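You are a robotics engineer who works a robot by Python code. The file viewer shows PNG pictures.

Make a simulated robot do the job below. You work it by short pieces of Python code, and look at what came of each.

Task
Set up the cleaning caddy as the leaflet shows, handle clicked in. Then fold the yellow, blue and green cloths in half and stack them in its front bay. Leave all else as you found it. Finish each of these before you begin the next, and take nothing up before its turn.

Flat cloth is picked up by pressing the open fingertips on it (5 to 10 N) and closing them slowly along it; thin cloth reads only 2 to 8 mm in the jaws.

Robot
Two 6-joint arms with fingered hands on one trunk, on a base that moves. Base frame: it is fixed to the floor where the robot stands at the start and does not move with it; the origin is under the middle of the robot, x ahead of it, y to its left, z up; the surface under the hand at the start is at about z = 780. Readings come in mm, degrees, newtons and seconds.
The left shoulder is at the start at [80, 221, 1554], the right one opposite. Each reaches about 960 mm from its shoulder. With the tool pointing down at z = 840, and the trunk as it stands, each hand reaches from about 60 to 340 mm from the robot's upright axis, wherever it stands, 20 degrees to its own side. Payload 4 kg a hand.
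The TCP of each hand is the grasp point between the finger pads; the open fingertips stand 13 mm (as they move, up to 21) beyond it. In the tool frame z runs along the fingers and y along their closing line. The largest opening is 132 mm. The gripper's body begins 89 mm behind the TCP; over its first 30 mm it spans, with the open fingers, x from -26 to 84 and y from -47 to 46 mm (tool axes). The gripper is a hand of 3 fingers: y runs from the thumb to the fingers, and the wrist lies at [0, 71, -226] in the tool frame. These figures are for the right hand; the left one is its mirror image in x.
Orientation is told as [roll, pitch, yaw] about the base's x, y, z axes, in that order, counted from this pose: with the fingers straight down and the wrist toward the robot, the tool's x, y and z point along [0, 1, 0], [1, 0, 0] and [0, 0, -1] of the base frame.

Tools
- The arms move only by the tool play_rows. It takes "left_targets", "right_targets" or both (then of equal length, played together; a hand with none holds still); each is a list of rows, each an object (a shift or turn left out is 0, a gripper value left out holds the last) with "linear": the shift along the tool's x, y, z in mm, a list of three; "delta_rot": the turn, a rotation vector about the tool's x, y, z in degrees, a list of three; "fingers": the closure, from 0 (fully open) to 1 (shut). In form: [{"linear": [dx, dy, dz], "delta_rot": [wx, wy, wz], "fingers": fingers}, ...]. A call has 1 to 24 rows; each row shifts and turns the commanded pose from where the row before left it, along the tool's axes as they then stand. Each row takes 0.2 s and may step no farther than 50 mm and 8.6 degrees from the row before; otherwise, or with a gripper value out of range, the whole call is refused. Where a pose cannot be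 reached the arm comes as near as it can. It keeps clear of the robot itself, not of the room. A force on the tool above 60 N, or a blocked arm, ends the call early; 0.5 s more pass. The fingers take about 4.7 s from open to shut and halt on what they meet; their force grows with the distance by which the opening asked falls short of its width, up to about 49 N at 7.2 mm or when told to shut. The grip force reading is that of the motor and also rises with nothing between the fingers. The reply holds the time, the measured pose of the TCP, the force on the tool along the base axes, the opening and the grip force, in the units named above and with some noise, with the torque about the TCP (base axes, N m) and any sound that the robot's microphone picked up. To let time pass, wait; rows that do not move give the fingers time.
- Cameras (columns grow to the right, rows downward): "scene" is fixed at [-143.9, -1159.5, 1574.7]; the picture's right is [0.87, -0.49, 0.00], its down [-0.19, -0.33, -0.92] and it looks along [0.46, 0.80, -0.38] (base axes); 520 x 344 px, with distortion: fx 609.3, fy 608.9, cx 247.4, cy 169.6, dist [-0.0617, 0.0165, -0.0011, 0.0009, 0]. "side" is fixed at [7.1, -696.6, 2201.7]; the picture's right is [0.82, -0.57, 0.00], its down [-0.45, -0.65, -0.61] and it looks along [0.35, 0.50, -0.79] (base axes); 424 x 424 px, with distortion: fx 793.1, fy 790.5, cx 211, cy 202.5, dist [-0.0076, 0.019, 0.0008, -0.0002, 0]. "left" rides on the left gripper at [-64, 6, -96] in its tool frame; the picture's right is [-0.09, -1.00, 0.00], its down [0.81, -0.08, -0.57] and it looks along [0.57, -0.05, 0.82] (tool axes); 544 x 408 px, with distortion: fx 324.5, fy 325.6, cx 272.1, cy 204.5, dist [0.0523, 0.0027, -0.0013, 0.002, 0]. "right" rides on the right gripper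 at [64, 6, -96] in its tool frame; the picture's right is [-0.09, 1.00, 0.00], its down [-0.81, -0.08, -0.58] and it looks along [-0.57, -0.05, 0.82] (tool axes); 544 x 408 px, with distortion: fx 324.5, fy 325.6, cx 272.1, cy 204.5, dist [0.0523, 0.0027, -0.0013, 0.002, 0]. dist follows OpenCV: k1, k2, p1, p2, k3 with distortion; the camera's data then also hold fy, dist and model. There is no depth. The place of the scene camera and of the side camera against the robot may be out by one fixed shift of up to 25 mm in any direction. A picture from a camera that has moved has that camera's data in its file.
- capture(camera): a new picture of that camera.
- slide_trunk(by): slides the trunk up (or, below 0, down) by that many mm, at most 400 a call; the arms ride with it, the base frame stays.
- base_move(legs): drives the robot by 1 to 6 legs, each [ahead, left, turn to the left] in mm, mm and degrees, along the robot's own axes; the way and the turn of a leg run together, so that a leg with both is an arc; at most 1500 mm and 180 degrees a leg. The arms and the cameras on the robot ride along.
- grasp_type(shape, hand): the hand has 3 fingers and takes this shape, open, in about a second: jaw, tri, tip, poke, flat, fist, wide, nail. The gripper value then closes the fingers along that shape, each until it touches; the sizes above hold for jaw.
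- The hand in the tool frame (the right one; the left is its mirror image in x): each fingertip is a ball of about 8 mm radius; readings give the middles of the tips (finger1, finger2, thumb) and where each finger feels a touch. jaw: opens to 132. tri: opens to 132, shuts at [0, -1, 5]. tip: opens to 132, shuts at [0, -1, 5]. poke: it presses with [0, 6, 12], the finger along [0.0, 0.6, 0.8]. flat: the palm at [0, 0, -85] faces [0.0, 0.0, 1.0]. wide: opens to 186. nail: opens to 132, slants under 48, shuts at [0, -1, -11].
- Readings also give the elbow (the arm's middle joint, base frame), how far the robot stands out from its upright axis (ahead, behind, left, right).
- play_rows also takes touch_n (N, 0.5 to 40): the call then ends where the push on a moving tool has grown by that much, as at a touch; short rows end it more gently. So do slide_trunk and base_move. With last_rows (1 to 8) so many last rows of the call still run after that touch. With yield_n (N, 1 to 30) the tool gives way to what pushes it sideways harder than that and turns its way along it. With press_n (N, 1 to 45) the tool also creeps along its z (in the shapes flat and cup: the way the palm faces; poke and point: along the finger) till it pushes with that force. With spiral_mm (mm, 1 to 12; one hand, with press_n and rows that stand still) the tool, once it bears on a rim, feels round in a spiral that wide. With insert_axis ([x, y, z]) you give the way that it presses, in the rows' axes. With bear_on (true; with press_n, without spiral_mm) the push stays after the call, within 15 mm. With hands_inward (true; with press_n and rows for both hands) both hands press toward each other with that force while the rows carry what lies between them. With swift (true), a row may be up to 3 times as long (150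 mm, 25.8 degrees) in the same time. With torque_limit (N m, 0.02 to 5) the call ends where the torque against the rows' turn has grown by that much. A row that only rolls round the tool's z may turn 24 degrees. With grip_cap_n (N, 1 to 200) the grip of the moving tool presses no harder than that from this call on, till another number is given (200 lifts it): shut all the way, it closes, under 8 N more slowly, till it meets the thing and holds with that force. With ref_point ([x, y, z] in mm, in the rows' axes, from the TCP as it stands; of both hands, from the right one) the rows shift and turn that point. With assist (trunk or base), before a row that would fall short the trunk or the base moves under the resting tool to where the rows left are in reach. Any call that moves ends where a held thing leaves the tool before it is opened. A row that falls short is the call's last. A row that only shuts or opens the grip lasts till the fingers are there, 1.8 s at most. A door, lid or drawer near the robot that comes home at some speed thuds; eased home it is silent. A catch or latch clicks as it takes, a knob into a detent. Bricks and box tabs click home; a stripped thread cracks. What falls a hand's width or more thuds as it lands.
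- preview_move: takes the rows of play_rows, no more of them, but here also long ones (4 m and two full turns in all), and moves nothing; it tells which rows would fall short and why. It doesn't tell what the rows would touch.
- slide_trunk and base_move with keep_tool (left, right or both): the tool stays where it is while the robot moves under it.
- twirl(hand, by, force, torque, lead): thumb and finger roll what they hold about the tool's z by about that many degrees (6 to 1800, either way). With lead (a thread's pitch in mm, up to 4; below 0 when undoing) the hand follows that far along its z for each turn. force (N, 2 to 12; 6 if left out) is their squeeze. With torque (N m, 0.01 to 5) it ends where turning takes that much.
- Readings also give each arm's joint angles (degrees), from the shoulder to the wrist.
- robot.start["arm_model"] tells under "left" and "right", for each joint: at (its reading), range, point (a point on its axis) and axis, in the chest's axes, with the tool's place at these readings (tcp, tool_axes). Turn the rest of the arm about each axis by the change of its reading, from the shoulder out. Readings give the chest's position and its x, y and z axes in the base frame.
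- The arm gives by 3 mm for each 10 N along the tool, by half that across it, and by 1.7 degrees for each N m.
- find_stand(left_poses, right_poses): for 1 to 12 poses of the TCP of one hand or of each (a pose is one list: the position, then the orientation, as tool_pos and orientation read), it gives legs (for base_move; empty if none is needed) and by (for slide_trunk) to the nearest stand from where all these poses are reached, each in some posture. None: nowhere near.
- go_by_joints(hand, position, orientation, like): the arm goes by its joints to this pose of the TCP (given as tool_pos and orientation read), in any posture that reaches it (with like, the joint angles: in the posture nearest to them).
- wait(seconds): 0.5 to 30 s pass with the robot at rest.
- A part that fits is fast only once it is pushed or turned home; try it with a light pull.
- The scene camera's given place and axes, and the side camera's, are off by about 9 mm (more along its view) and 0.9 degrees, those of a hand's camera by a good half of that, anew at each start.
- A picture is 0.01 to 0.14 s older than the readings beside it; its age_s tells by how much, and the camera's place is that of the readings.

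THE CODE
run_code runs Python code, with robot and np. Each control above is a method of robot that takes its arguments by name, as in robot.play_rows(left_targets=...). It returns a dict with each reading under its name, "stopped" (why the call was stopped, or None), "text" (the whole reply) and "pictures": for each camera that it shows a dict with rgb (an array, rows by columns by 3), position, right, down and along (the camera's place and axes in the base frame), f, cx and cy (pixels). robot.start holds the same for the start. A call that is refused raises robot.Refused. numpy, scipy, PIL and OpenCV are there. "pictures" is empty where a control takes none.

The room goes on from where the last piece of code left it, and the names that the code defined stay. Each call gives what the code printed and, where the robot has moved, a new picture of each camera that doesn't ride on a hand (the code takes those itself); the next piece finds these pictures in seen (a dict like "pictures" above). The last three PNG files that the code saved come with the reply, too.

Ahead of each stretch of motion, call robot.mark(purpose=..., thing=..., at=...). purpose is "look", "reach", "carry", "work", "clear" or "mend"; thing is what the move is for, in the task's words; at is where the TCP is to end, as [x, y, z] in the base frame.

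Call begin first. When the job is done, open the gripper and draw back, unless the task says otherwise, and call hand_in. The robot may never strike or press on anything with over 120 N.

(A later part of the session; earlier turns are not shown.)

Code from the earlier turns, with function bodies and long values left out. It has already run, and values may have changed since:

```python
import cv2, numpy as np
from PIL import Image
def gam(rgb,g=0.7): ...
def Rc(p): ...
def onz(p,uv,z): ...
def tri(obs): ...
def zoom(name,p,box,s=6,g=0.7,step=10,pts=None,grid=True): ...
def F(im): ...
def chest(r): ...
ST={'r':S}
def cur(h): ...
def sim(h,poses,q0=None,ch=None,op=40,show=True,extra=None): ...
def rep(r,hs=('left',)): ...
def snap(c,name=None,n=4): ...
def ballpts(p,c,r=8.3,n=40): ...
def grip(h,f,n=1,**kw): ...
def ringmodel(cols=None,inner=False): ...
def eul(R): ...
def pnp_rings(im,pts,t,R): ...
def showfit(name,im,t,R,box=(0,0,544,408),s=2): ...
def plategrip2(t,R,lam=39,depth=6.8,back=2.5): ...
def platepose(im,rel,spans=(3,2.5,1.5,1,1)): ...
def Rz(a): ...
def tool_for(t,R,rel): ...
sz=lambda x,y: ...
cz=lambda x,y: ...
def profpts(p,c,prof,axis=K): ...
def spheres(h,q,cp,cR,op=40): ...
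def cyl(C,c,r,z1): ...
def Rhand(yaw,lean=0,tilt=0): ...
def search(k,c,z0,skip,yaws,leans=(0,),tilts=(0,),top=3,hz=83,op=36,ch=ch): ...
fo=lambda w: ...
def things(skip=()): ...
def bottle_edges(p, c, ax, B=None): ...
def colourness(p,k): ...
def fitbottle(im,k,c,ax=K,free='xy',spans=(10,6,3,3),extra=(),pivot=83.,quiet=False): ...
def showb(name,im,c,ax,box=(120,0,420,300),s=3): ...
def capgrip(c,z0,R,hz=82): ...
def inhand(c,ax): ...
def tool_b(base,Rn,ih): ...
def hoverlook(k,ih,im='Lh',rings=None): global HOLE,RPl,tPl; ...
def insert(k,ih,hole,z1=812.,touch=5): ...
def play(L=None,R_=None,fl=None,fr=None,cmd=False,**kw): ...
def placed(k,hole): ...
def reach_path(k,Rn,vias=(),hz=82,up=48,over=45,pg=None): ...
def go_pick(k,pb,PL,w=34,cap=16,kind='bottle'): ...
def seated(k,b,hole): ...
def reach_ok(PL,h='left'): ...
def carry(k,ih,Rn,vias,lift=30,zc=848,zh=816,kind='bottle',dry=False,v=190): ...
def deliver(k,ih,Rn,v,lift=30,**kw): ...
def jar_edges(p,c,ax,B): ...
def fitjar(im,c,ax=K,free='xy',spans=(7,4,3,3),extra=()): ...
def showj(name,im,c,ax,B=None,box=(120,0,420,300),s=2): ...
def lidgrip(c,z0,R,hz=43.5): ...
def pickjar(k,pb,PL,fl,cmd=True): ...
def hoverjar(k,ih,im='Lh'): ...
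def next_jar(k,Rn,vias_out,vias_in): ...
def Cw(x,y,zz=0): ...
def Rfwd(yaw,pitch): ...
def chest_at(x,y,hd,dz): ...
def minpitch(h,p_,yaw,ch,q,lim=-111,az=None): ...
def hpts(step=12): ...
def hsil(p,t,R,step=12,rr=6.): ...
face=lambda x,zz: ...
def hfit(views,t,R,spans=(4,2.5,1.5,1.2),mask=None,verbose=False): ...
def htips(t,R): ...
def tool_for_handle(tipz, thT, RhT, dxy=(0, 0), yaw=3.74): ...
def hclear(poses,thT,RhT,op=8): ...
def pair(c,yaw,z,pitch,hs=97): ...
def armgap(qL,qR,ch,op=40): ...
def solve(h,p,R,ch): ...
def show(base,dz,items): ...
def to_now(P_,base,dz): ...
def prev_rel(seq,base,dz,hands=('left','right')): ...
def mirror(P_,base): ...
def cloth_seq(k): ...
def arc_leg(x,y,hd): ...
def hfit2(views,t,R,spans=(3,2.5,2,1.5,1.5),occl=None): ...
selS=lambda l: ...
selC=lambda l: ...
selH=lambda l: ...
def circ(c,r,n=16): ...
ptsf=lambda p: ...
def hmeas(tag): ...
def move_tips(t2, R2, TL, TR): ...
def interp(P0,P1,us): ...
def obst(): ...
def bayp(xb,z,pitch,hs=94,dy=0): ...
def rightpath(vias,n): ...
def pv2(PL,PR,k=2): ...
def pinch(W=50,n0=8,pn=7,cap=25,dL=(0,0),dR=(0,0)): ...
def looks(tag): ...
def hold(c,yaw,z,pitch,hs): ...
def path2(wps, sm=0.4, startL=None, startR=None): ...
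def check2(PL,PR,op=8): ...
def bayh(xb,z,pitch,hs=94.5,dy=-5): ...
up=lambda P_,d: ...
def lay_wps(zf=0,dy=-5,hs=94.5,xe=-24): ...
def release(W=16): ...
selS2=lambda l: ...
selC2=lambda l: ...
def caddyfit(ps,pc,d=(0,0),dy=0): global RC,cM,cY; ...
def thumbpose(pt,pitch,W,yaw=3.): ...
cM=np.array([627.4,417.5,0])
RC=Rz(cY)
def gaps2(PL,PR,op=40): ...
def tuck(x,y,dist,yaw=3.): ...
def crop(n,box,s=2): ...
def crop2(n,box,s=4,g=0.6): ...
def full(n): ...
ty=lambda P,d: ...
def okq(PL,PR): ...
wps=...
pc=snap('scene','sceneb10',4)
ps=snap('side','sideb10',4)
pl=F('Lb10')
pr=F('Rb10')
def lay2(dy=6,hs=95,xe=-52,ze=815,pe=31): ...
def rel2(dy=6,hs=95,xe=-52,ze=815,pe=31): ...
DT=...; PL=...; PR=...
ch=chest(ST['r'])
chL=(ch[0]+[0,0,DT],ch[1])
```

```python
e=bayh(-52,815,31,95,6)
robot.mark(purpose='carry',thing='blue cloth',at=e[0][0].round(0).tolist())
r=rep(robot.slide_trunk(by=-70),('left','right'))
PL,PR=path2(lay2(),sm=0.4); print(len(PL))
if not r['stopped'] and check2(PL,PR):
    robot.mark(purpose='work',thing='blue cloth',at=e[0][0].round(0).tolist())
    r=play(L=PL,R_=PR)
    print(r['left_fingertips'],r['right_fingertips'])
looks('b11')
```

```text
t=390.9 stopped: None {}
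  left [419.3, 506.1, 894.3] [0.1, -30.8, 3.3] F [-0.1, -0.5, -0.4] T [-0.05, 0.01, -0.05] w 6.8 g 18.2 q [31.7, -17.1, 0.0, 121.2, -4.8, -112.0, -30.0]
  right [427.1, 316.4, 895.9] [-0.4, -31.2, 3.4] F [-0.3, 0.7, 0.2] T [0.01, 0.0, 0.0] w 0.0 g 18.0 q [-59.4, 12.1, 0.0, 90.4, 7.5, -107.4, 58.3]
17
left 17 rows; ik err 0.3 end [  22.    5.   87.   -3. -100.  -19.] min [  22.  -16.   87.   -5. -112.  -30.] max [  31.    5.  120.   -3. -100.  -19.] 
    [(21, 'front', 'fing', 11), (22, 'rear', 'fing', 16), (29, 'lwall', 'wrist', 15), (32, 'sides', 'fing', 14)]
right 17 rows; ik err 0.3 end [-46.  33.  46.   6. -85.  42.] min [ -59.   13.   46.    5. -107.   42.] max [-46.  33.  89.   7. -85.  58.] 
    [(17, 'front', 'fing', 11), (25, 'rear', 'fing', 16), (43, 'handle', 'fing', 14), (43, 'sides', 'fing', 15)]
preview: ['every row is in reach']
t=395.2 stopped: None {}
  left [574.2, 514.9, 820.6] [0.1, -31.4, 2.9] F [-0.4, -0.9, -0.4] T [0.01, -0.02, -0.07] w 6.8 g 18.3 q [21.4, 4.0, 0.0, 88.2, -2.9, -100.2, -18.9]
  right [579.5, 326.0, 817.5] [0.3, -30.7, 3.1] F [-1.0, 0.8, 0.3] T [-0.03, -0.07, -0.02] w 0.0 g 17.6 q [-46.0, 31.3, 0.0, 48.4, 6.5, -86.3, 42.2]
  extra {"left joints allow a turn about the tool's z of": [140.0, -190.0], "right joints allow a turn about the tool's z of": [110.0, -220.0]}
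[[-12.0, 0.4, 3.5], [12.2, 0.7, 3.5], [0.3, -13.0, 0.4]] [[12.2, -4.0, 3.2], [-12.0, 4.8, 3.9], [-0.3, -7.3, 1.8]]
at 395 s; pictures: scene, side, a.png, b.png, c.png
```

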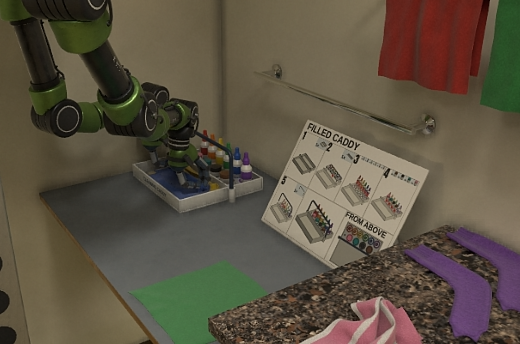

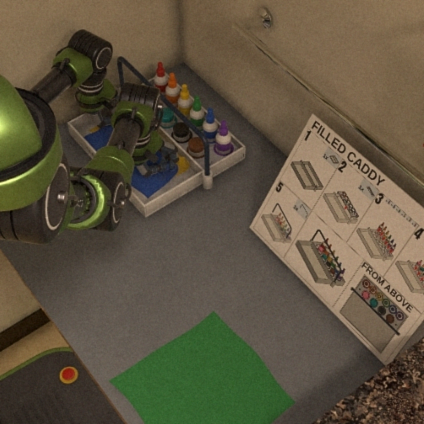

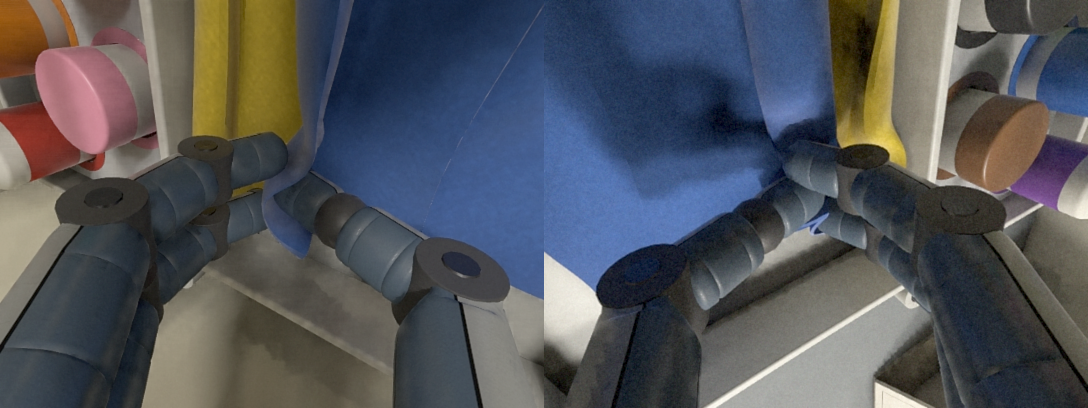

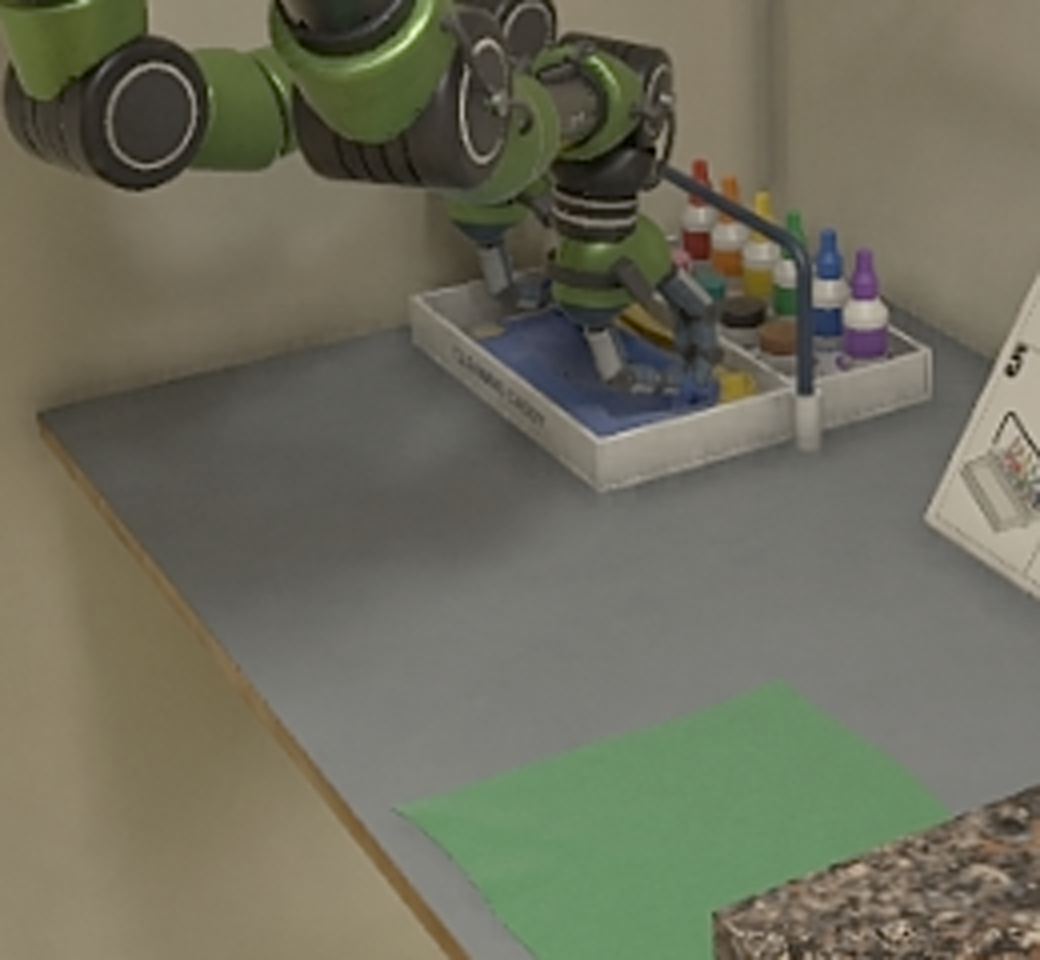

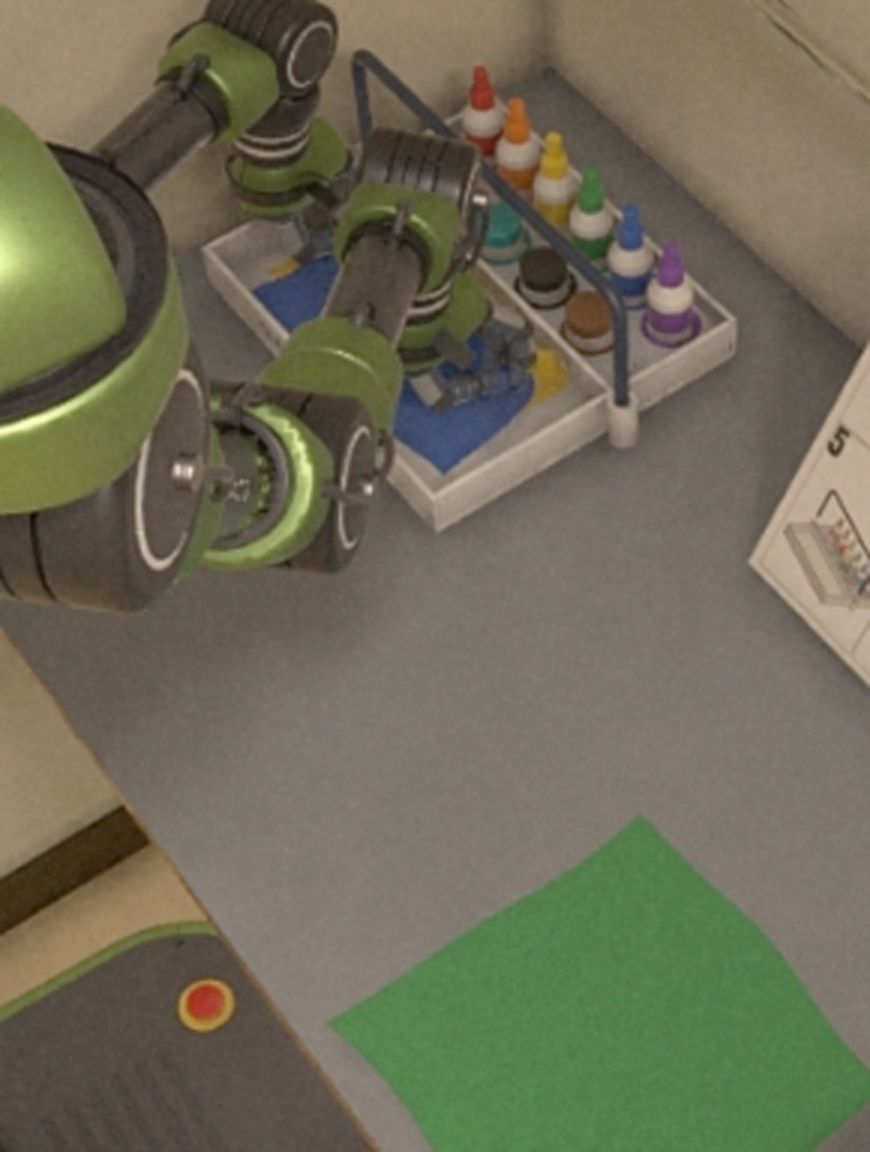

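```python
pl=snap('left','Lb11',4); pr=snap('right','Rb11',4); ps=snap('side','sideb11',4); pc=snap('scene','sceneb11',4)
cb=lambda q:((np.array(q)-cM)@RC).round(0)
for uv in[(428,220),(470,120),(543,8)]:
    print(uv,[cb(onz(pl,np.array(uv,float),z)) for z in(795,802)])
for uv in[(254/3,291/3+40),(445/3,472/3+40)]: print('side',[cb(onz(ps,np.array(uv)-0.33,z)) for z in(790,797)])
for uv in[(0,250),(45,280)]: print('right',[cb(onz(pr,np.array(uv,float),z)) for z in(790,797)])
Image.fromarray(np.hstack([gam(pl['rgb'],0.5),gam(pr['rgb'],0.5)])).resize((1632,612),Image.BICUBIC).save('a.png')
zoom('b.png',ps,(60,100,200,220),s=8,g=0.55); zoom('c.png',pc,(125,150,230,215),s=11,g=0.55)
```

```text
(428, 220) [array([-102.,  105.,  795.]), array([-102.,  101.,  802.])]
(470, 120) [array([-101.,   69.,  795.]), array([-100.,   67.,  802.])]
(543, 8) [array([-104.,   42.,  795.]), array([-103.,   42.,  802.])]
side [array([-147.,  120.,  790.]), array([-149.,  114.,  797.])]
side [array([-131., -124.,  790.]), array([-134., -129.,  797.])]
right [array([-136.,  -87.,  790.]), array([-133.,  -84.,  797.])]
right [array([-131., -104.,  790.]), array([-129.,  -99.,  797.])]
at 395 s; pictures: a.png, b.png, c.png
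```

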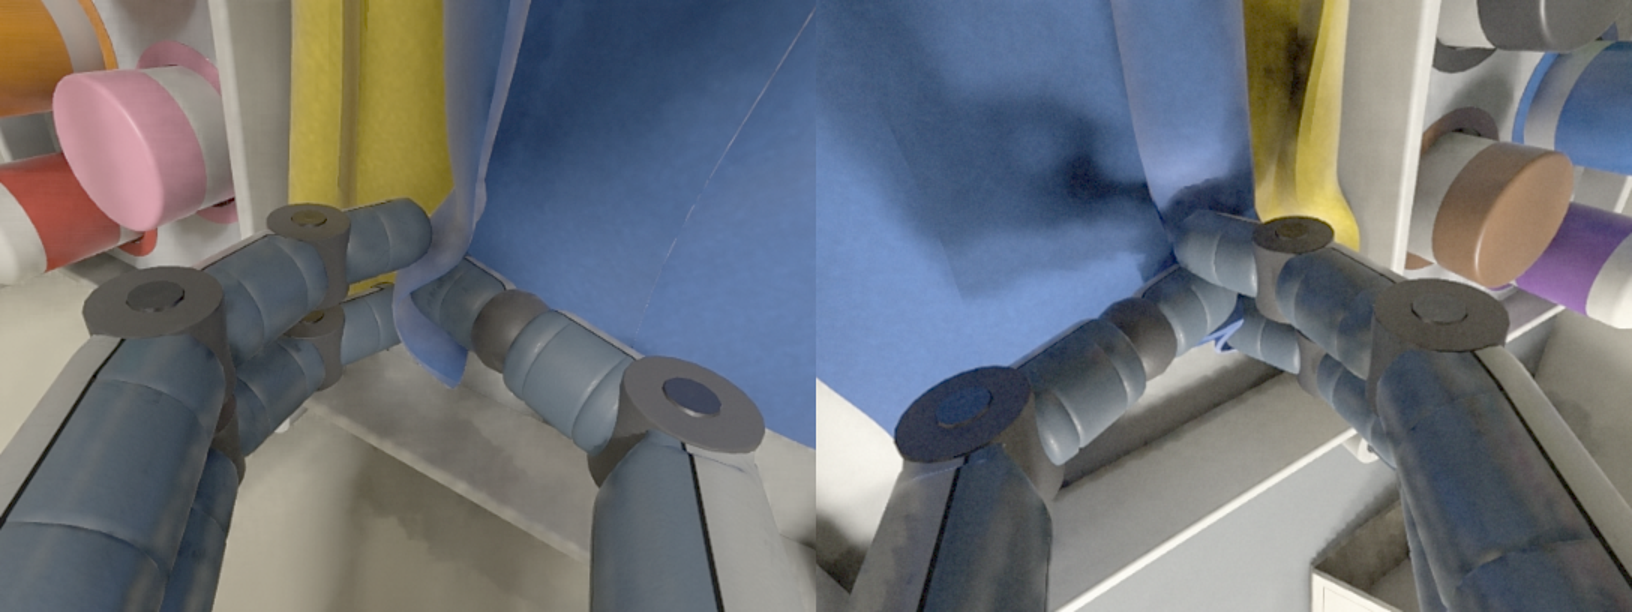

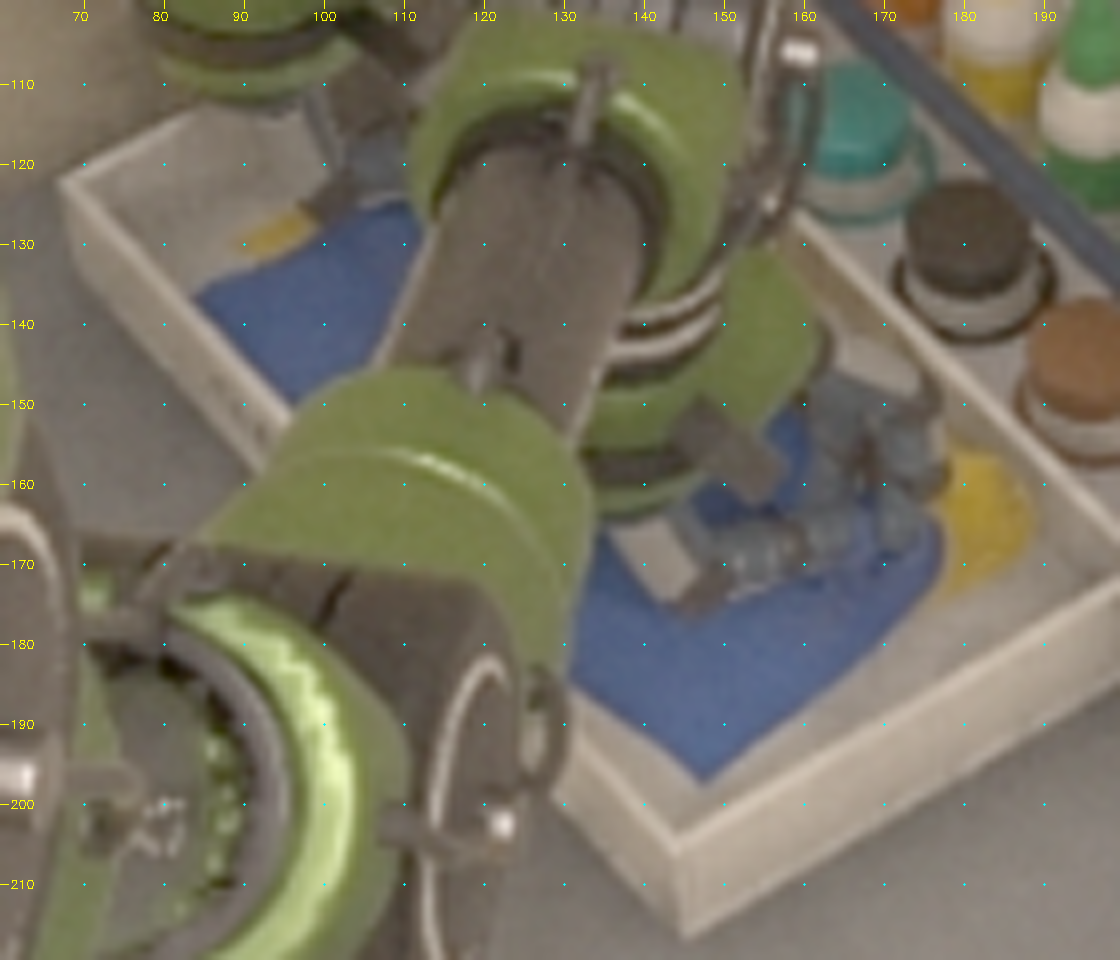

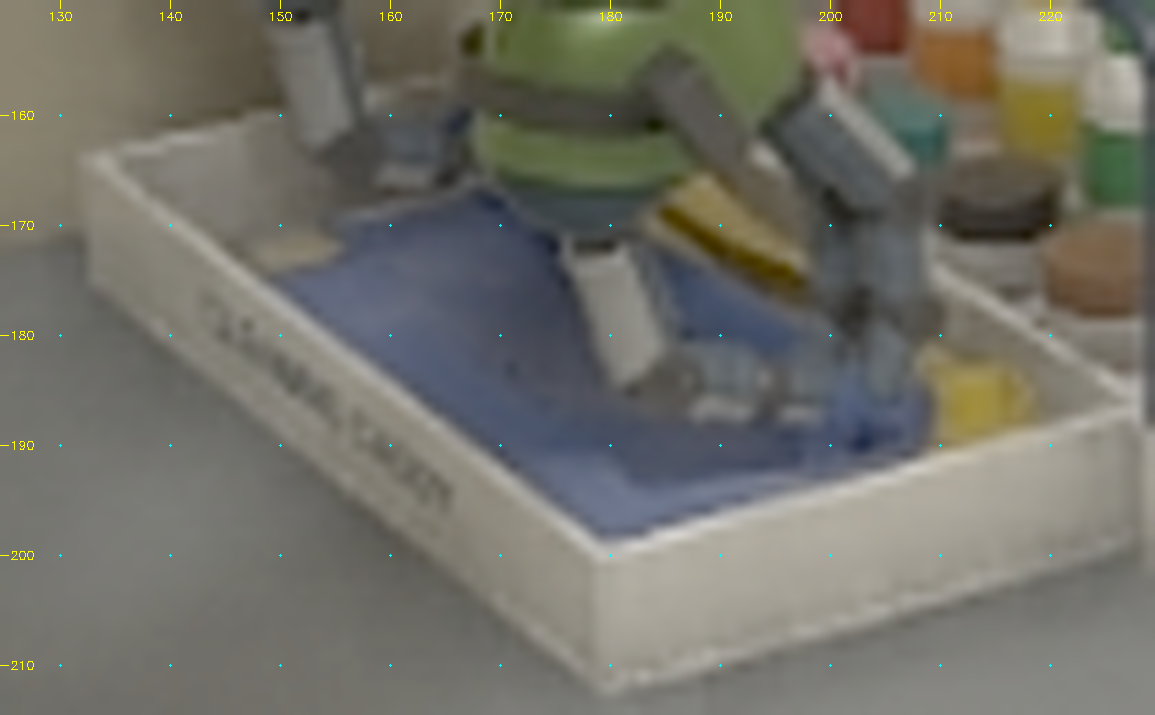

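```python
import time
for uv in[(43,60),(70,130),(96,197)]: print('right top edge',[cb(onz(pr,np.array(uv,float),z)) for z in(797,804)])
from scipy.optimize import minimize
def chain(L,B,mu,pathxz,th0=31,l=20.8,z0=0,kc=1.0):
    n=int(np.ceil(L/l-0.25)); ls=np.full(n,l); ls[0]=L-l*(n-1); m=np.r_[(ls[:-1]+ls[1:])/2,ls[-1]/2]
    th=np.zeros(n); K=30.
    def pos(th,p): return p[0]+np.cumsum(ls*np.sin(th)),p[1]-np.cumsum(ls*np.cos(th))
    X,Z=pos(th,pathxz[0]); N=np.zeros(n); out=[]
    for p in pathxz:
        X0=X.copy()
        for it in range(3):
            def E(th):
                x,z=pos(th,p); d=np.diff(np.r_[np.radians(th0),th]); k=np.full(n,B/l); k[0]*=kc; pen=np.minimum(z-z0,0); s=np.sqrt((x-X0)**2+0.003)
                e=.5*(k*d*d).sum()+(m*z).sum()+.5*K*(pen**2).sum()+(mu*N*s).sum()
                gx=np.cumsum((mu*N*(x-X0)/s)[::-1])[::-1]; gz=np.cumsum((m+K*pen)[::-1])[::-1]; kd=k*d
                return e,kd-np.r_[kd[1:],0]+gx*ls*np.cos(th)+gz*ls*np.sin(th)
            th=minimize(E,th,jac=True,method='BFGS',options={'maxiter':60}).x; X,Z=pos(th,p); N=0.5*N+0.5*(-K*np.minimum(Z-z0,0))
        out.append((np.r_[p[0],X],np.r_[p[1],Z]))
    return out
def dens(W,st=2.):
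    W=np.array(W,float); o=[W[0]]
    for a_,b_ in zip(W[:-1],W[1:]):
        k=max(1,int(np.linalg.norm(b_-a_)/st)); o+=list(a_+(b_-a_)*np.linspace(0,1,k+1)[1:,None])
    return np.array(o)
pre=[(-220,135),(-108,62),(-76,36),(-52,22)]; n0=len(dens(pre))
cands={'free':[(-62,55),(-95,78),(-130,78),(-126,62),(-104,40),(-78,24)],
       'mid':[(-52,45),(-70,55),(-115,55),(-104,40),(-78,24)],
       'fw+mid':[(-34,24),(-55,50),(-105,56),(-90,38),(-70,24)],
       'fw+free':[(-34,24),(-55,52),(-85,76),(-125,76),(-120,60),(-98,39),(-72,24)]}
t0=time.time()
for B in(3000,9000):
  for mu in(0.5,1.0):
    s=''
    for k,c in cands.items():
        D=dens(pre+c); lo=chain(118,B,mu,D); to=chain(74,B,mu,D,z0=2)
        if not s: s='now %.0f/%.0f |'%(lo[n0-1][0][-1],to[n0-1][0][-1])
        s+=' %s %.0f/%.0f'%(k,lo[-1][0][-1],to[-1][0][-1])
    print(B,mu,s,round(time.time()-t0))
```

```text
right top edge [array([-102.,  -38.,  797.]), array([-102.,  -37.,  804.])]
right top edge [array([-104.,  -55.,  797.]), array([-103.,  -53.,  804.])]
right top edge [array([-105.,  -77.,  797.]), array([-105.,  -73.,  804.])]
3000 0.5 now -162/-117 | free -149/-103 mid -147/-122 fw+mid -143/-111 fw+free -143/-97 9
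3000 1.0 now -164/-118 | free -152/-143 mid -150/-101 fw+mid -144/-99 fw+free -144/-137 18
9000 0.5 now -161/-117 | free -149/-128 mid -147/-101 fw+mid -142/-99 fw+free -142/-124 27
9000 1.0 now -163/-118 | free -152/-127 mid -150/-103 fw+mid -144/-99 fw+free -144/-123 43
at 395 s; pictures: none, as the robot has not moved
```

```python
pre=[(-220,140),(-108,62),(-76,36),(-52,21)]; n0=len(dens(pre))
def run(c,B,mu,full=False):
    D=dens(pre+c)
    lo=chain(104,B,mu,D+[8,-13]); to=chain(62.4,B,mu,D+[7,-12],z0=2); lr=chain(104,B,mu,D+[20,3],th0=100)
    return (lo,to,lr) if full else (lo[-1][0][-1],to[-1][0][-1],lr[-1][0][-1])
cands={'none':[(-52,21.1)],
       'free':[(-58,55),(-85,80),(-132,80),(-128,66),(-108,44),(-80,24)],
       'free2':[(-52,60),(-75,84),(-140,84),(-134,68),(-110,44),(-82,24)],
       'fw+free':[(-36,24),(-50,55),(-80,80),(-128,80),(-122,66),(-100,42),(-74,24)],
       'mid':[(-55,50),(-75,64),(-125,64),(-108,44),(-80,24)]}
for B in(2500,6000,14000):
  for mu in(0.5,1.0):
    print(B,mu,' '.join('%s %.0f/%.0f/%.0f |'%((k,)+run(c,B,mu)) for k,c in cands.items()))
```

```text
2500 0.5 none -146/-106/-125 | free -132/-130/-115 | free2 -118/-133/-72 | fw+free -124/-125/-110 | mid -133/-88/-105 |
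2500 1.0 none -146/-106/-127 | free -134/-123/-106 | free2 -124/-130/-93 | fw+free -126/-119/-100 | mid -135/-89/-110 |
6000 0.5 none -146/-106/-124 | free -132/-122/-102 | free2 -121/-133/-90 | fw+free -125/-124/-95 | mid -133/-88/-103 |
6000 1.0 none -146/-106/-126 | free -134/-121/-105 | free2 -124/-128/-93 | fw+free -126/-117/-98 | mid -135/-90/-108 |
14000 0.5 none -146/-106/-121 | free -132/-119/-98 | free2 -122/-125/-86 | fw+free -125/-114/-90 | mid -133/-14/-100 |
14000 1.0 none -146/-106/-124 | free -134/-117/-101 | free2 -124/-124/-90 | fw+free -126/-113/-94 | mid -135/-91/-104 |
at 395 s; pictures: none, as the robot has not moved
```

```python
cands={'L':[(-64,55),(-90,80),(-128,80),(-124,66),(-103,44),(-72,22)],
       'R':[(-76,52),(-104,79),(-121,79),(-118,66),(-97,44),(-66,22)],
       'R2':[(-84,52),(-112,78),(-123,78),(-119,65),(-98,43),(-66,22)]}
for B in(2500,6000,14000):
  for mu in(0.5,1.0):
    print(B,mu,' '.join('%s %.0f/%.0f/%.0f |'%((k,)+run(c,B,mu)) for k,c in cands.items()))
im=np.full((420,1500,3),255,np.uint8)
for j,(k,idx) in enumerate((('L',0),('R',2))):
    o=run(cands[k],6000,0.8,True); f=lambda x,z:(int(750*j+(x+180)*4),int(400-z*4))
    for i in list(range(n0-1,len(o[0]),18))+[len(o[0])-1]:
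        for ch_,col in((o[idx],(0,0,255)),(o[1],(255,0,0))):
            cv2.polylines(im,[np.array([f(*q) for q in zip(*ch_[i])])],False,col,3 if i==len(o[0])-1 else 1)
Image.fromarray(im).save('a.png')
```

```text
2500 0.5 L -130/-126/-111 | R -145/-78/-122 | R2 -146/-120/-125 |
2500 1.0 L -139/-119/-111 | R -145/-120/-125 | R2 -146/-115/-127 |
6000 0.5 L -137/-125/-108 | R -146/-119/-121 | R2 -147/-119/-124 |
6000 1.0 L -139/-117/-111 | R -146/-110/-124 | R2 -146/-113/-125 |
14000 0.5 L -137/-123/-103 | R -147/-117/-117 | R2 -148/-118/-121 |
14000 1.0 L -139/-113/-107 | R -146/-107/-121 | R2 -147/-109/-123 |
at 395 s; pictures: a.png
```

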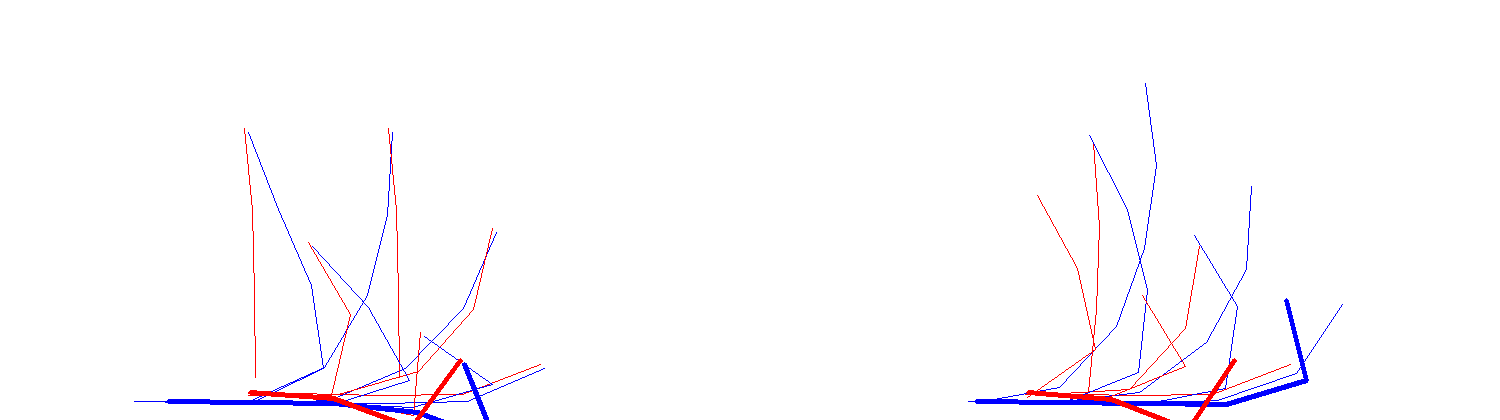

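```python
def bayh2(xl,xr,z,pitch,hs=95,dy=6,zr=None):
    return bayh(xl,z,pitch,hs,dy)[0],bayh(xr,z if zr is None else zr,pitch,hs,dy)[1]
wps=[(bayh2(-62,-71,851,32),55),(bayh2(-90,-99,878,33),60),(bayh2(-128,-120,878,33),55)]
PL,PR=path2(wps,sm=0.3); print(len(PL))
if check2(PL,PR):
    robot.mark(purpose='mend',thing='blue cloth',at=PL[-1][0].round(0).tolist())
    r=play(L=PL,R_=PR)
pl=snap('left','Lb12',4); pr=snap('right','Rb12',4); ps=snap('side','sideb12',4); pc=snap('scene','sceneb12',4)
Image.fromarray(np.hstack([gam(pl['rgb'],0.5),gam(pr['rgb'],0.5)])).resize((1632,612),Image.BICUBIC).save('a.png')
zoom('b.png',ps,(60,100,200,220),s=8,g=0.55); zoom('c.png',pc,(125,135,230,215),s=11,g=0.55)
```

```text
12
left 12 rows; ik err 0.2 end [  26.   -7.  110.   -3. -109.  -24.] min [  22.   -7.   88.   -3. -109.  -24.] max [  26.    4.  110.   -3. -100.  -19.] 
    [(23, 'rear', 'fing', 0), (24, 'handle', 'fing', 3), (30, 'lwall', 'wrist', 0), (32, 'sides', 'fing', 0)]
right 12 rows; ik err 0.2 end [ -52.   20.   76.    5. -101.   50.] min [ -52.   20.   48.    5. -101.   42.] max [-46.  32.  76.   6. -86.  50.] 
    [(28, 'rear', 'fing', 0), (30, 'front', 'fing', 1), (35, 'handle', 'fing', 2), (44, 'sides', 'fing', 0)]
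preview: ['every row is in reach']
t=398.0 stopped: None {}
  left [497.4, 511.8, 884.0] [-0.6, -32.8, 3.4] F [0.2, -0.5, -1.2] T [-0.08, -0.02, -0.1] w 6.8 g 18.1 q [26.5, -7.3, 0.0, 110.6, -2.6, -110.0, -24.4]
  right [512.3, 322.5, 881.3] [-0.3, -33.1, 3.0] F [-0.6, 1.5, 0.0] T [-0.06, -0.04, -0.04] w 0.0 g 17.8 q [-52.2, 19.6, 0.0, 77.0, 5.1, -101.2, 50.3]
  extra {"left joints allow a turn about the tool's z of": [110.0, -180.0], "right joints allow a turn about the tool's z of": [120.0, -230.0]}
at 398 s; pictures: scene, side, a.png, b.png, c.png
```

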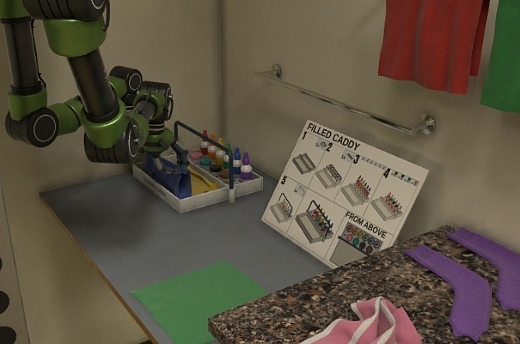

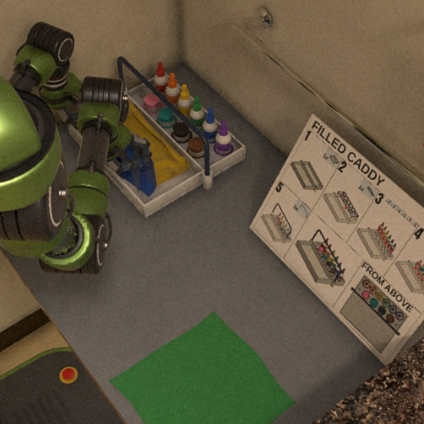

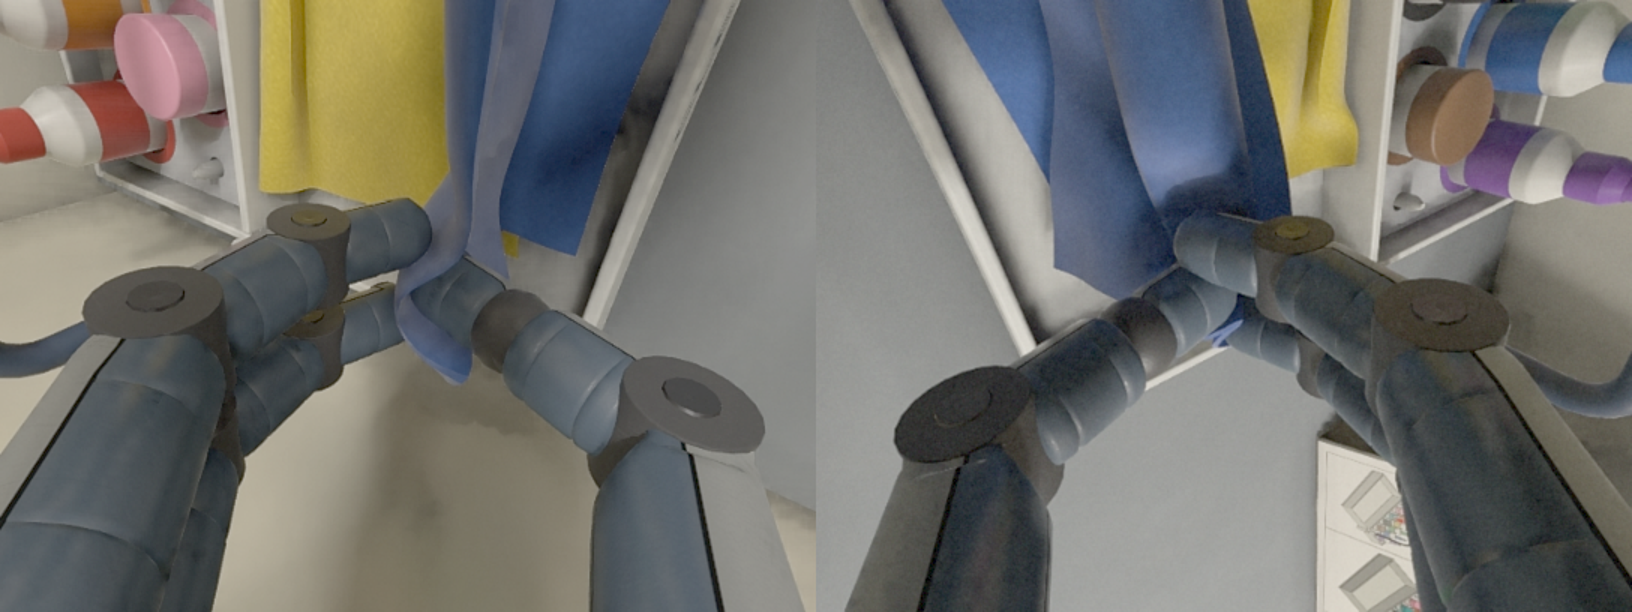

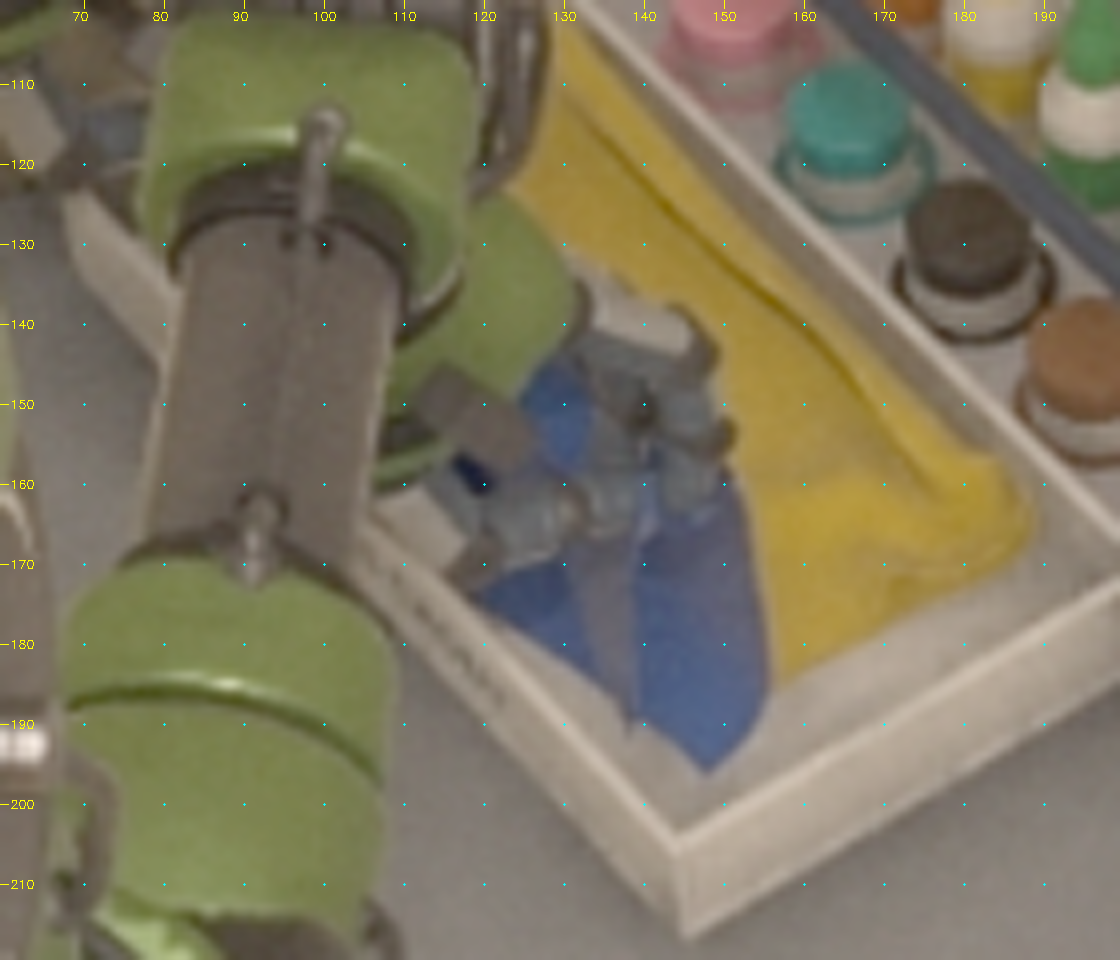

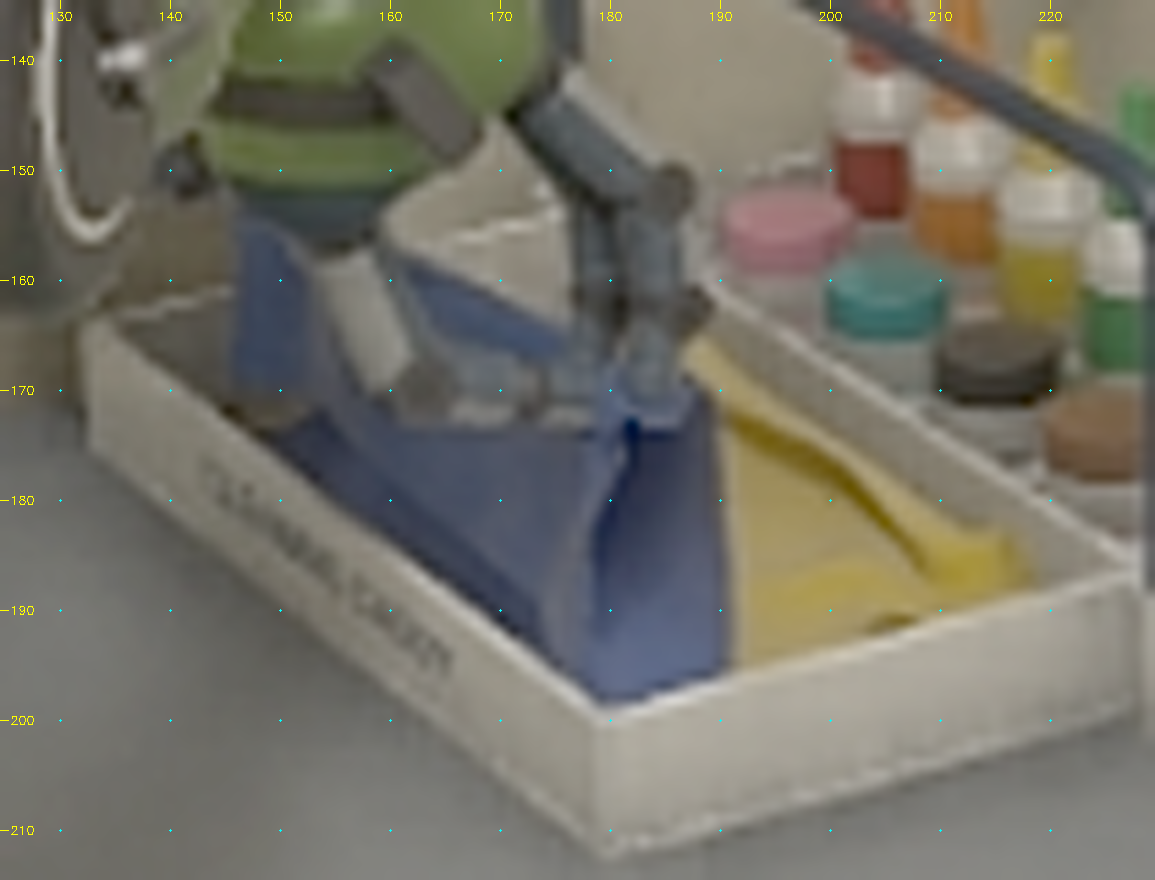

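```python
u=lambda x,y,o=0:np.array([(x-o)/1.5,y/1.5])
print('L lower',[cb(onz(pl,u(*q),790)) for q in[(576,256),(620,120),(670,0)]])
print('L upper z805',[cb(onz(pl,u(*q),805)) for q in[(508,277),(500,220),(520,120),(558,0)]])
print('R lower',[cb(onz(pr,u(*q,816),790)) for q in[(1050,183),(990,85),(938,0)]], cb(onz(ps,np.array([147.7,196.]),790)))
print('R upper z800',[cb(onz(pr,u(*q,816),800)) for q in[(1054,268),(1050,183),(1054,90),(1040,0)]])
X,e=tri([(pr,u(1054,268,816)),(ps,np.array([137.8,191.])),(pc,np.array([178.5,198.]))]); print(cb(X),e)
X,e=tri([(pl,u(508,277)),(pc,np.array([145.5,169.5]))]); print(cb(X),e)
```

```text
L lower [array([-149.,  126.,  790.]), array([-148.,   76.,  790.]), array([-150.,   45.,  790.])]
L upper z805 [array([-130.,  136.,  805.]), array([-122.,  114.,  805.]), array([-121.,   79.,  805.]), array([-124.,   47.,  805.])]
R lower [array([-133.,  -82.,  790.]), array([-141.,  -50.,  790.]), array([-146.,  -28.,  790.])] [-130. -121.  790.]
R upper z800 [array([-143., -108.,  800.]), array([-135.,  -79.,  800.]), array([-126.,  -53.,  800.]), array([-122.,  -31.,  800.])]
[-143. -107.  802.] [1.76, 1.22, 1.05]
[-129.  139.  800.] [1.55, 0.29]
at 398 s; pictures: none, as the robot has not moved
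```

```python
wps=[(bayh2(-131,-120,866,32),35),(bayh2(-112,-103,845,31),45),(bayh2(-90,-82,830,30),45),(bayh2(-77,-69,818,29),35)]
PL,PR=path2(wps,sm=0.3); print(len(PL))
sim('left',PL,op=8,extra=obst()); sim('right',PR,op=8,extra=obst()); print(okq(PL,PR))
```

```text
13
left 13 rows; ik err 0.1 end [  22.    2.   91.   -4. -103.  -20.] min [  22.   -7.   91.   -4. -110.  -24.] max [  26.    2.  109.   -3. -103.  -20.] 
    [(14, 'front', 'fing', 9), (29, 'lwall', 'wrist', 0), (32, 'sides', 'fing', 10), (46, 'rear', 'fing', 12)]
right 13 rows; ik err 0.2 end [-47.  31.  50.   8. -89.  43.] min [ -52.   20.   50.    5. -101.   43.] max [-47.  31.  76.   8. -89.  50.] 
    [(15, 'front', 'fing', 9), (41, 'rear', 'fing', 12), (43, 'sides', 'fing', 11), (50, 'handle', 'fing', 11)]
[]
at 398 s; pictures: scene, side
```

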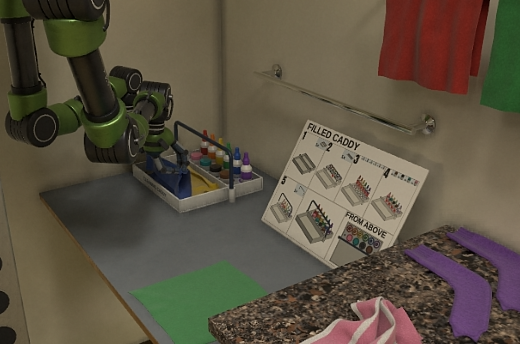

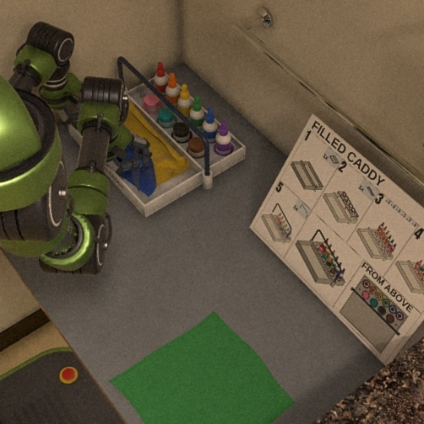

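```python
robot.mark(purpose='work',thing='blue cloth',at=PL[-1][0].round(0).tolist())
r=play(L=PL,R_=PR)
def look2(tag):
    global pl,pr,ps,pc
    pl=snap('left','L'+tag,4); pr=snap('right','R'+tag,4); ps=snap('side','side'+tag,4); pc=snap('scene','scene'+tag,4)
    Image.fromarray(np.hstack([gam(pl['rgb'],0.5),gam(pr['rgb'],0.5)])).resize((1632,612),Image.BICUBIC).save('a.png')
    zoom('b.png',ps,(60,85,215,220),s=7,g=0.55); zoom('c.png',pc,(125,135,240,215),s=10,g=0.55)
look2('b13')
```

```text
t=401.2 stopped: None {}
  left [547.7, 514.4, 823.4] [0.1, -29.3, 3.0] F [-0.1, -0.8, -0.5] T [-0.01, -0.04, -0.06] w 6.8 g 17.9 q [22.4, 1.3, 0.0, 92.1, -3.8, -103.3, -19.9]
  right [563.6, 325.1, 821.1] [0.1, -29.1, 3.2] F [-0.4, 0.8, 0.5] T [0.0, 0.02, 0.02] w 0.0 g 18.1 q [-46.8, 29.4, 0.0, 52.5, 7.5, -89.6, 43.1]
  extra {"left joints allow a turn about the tool's z of": [140.0, -190.0], "right joints allow a turn about the tool's z of": [110.0, -220.0]}
at 401 s; pictures: scene, side, a.png, b.png, c.png
```

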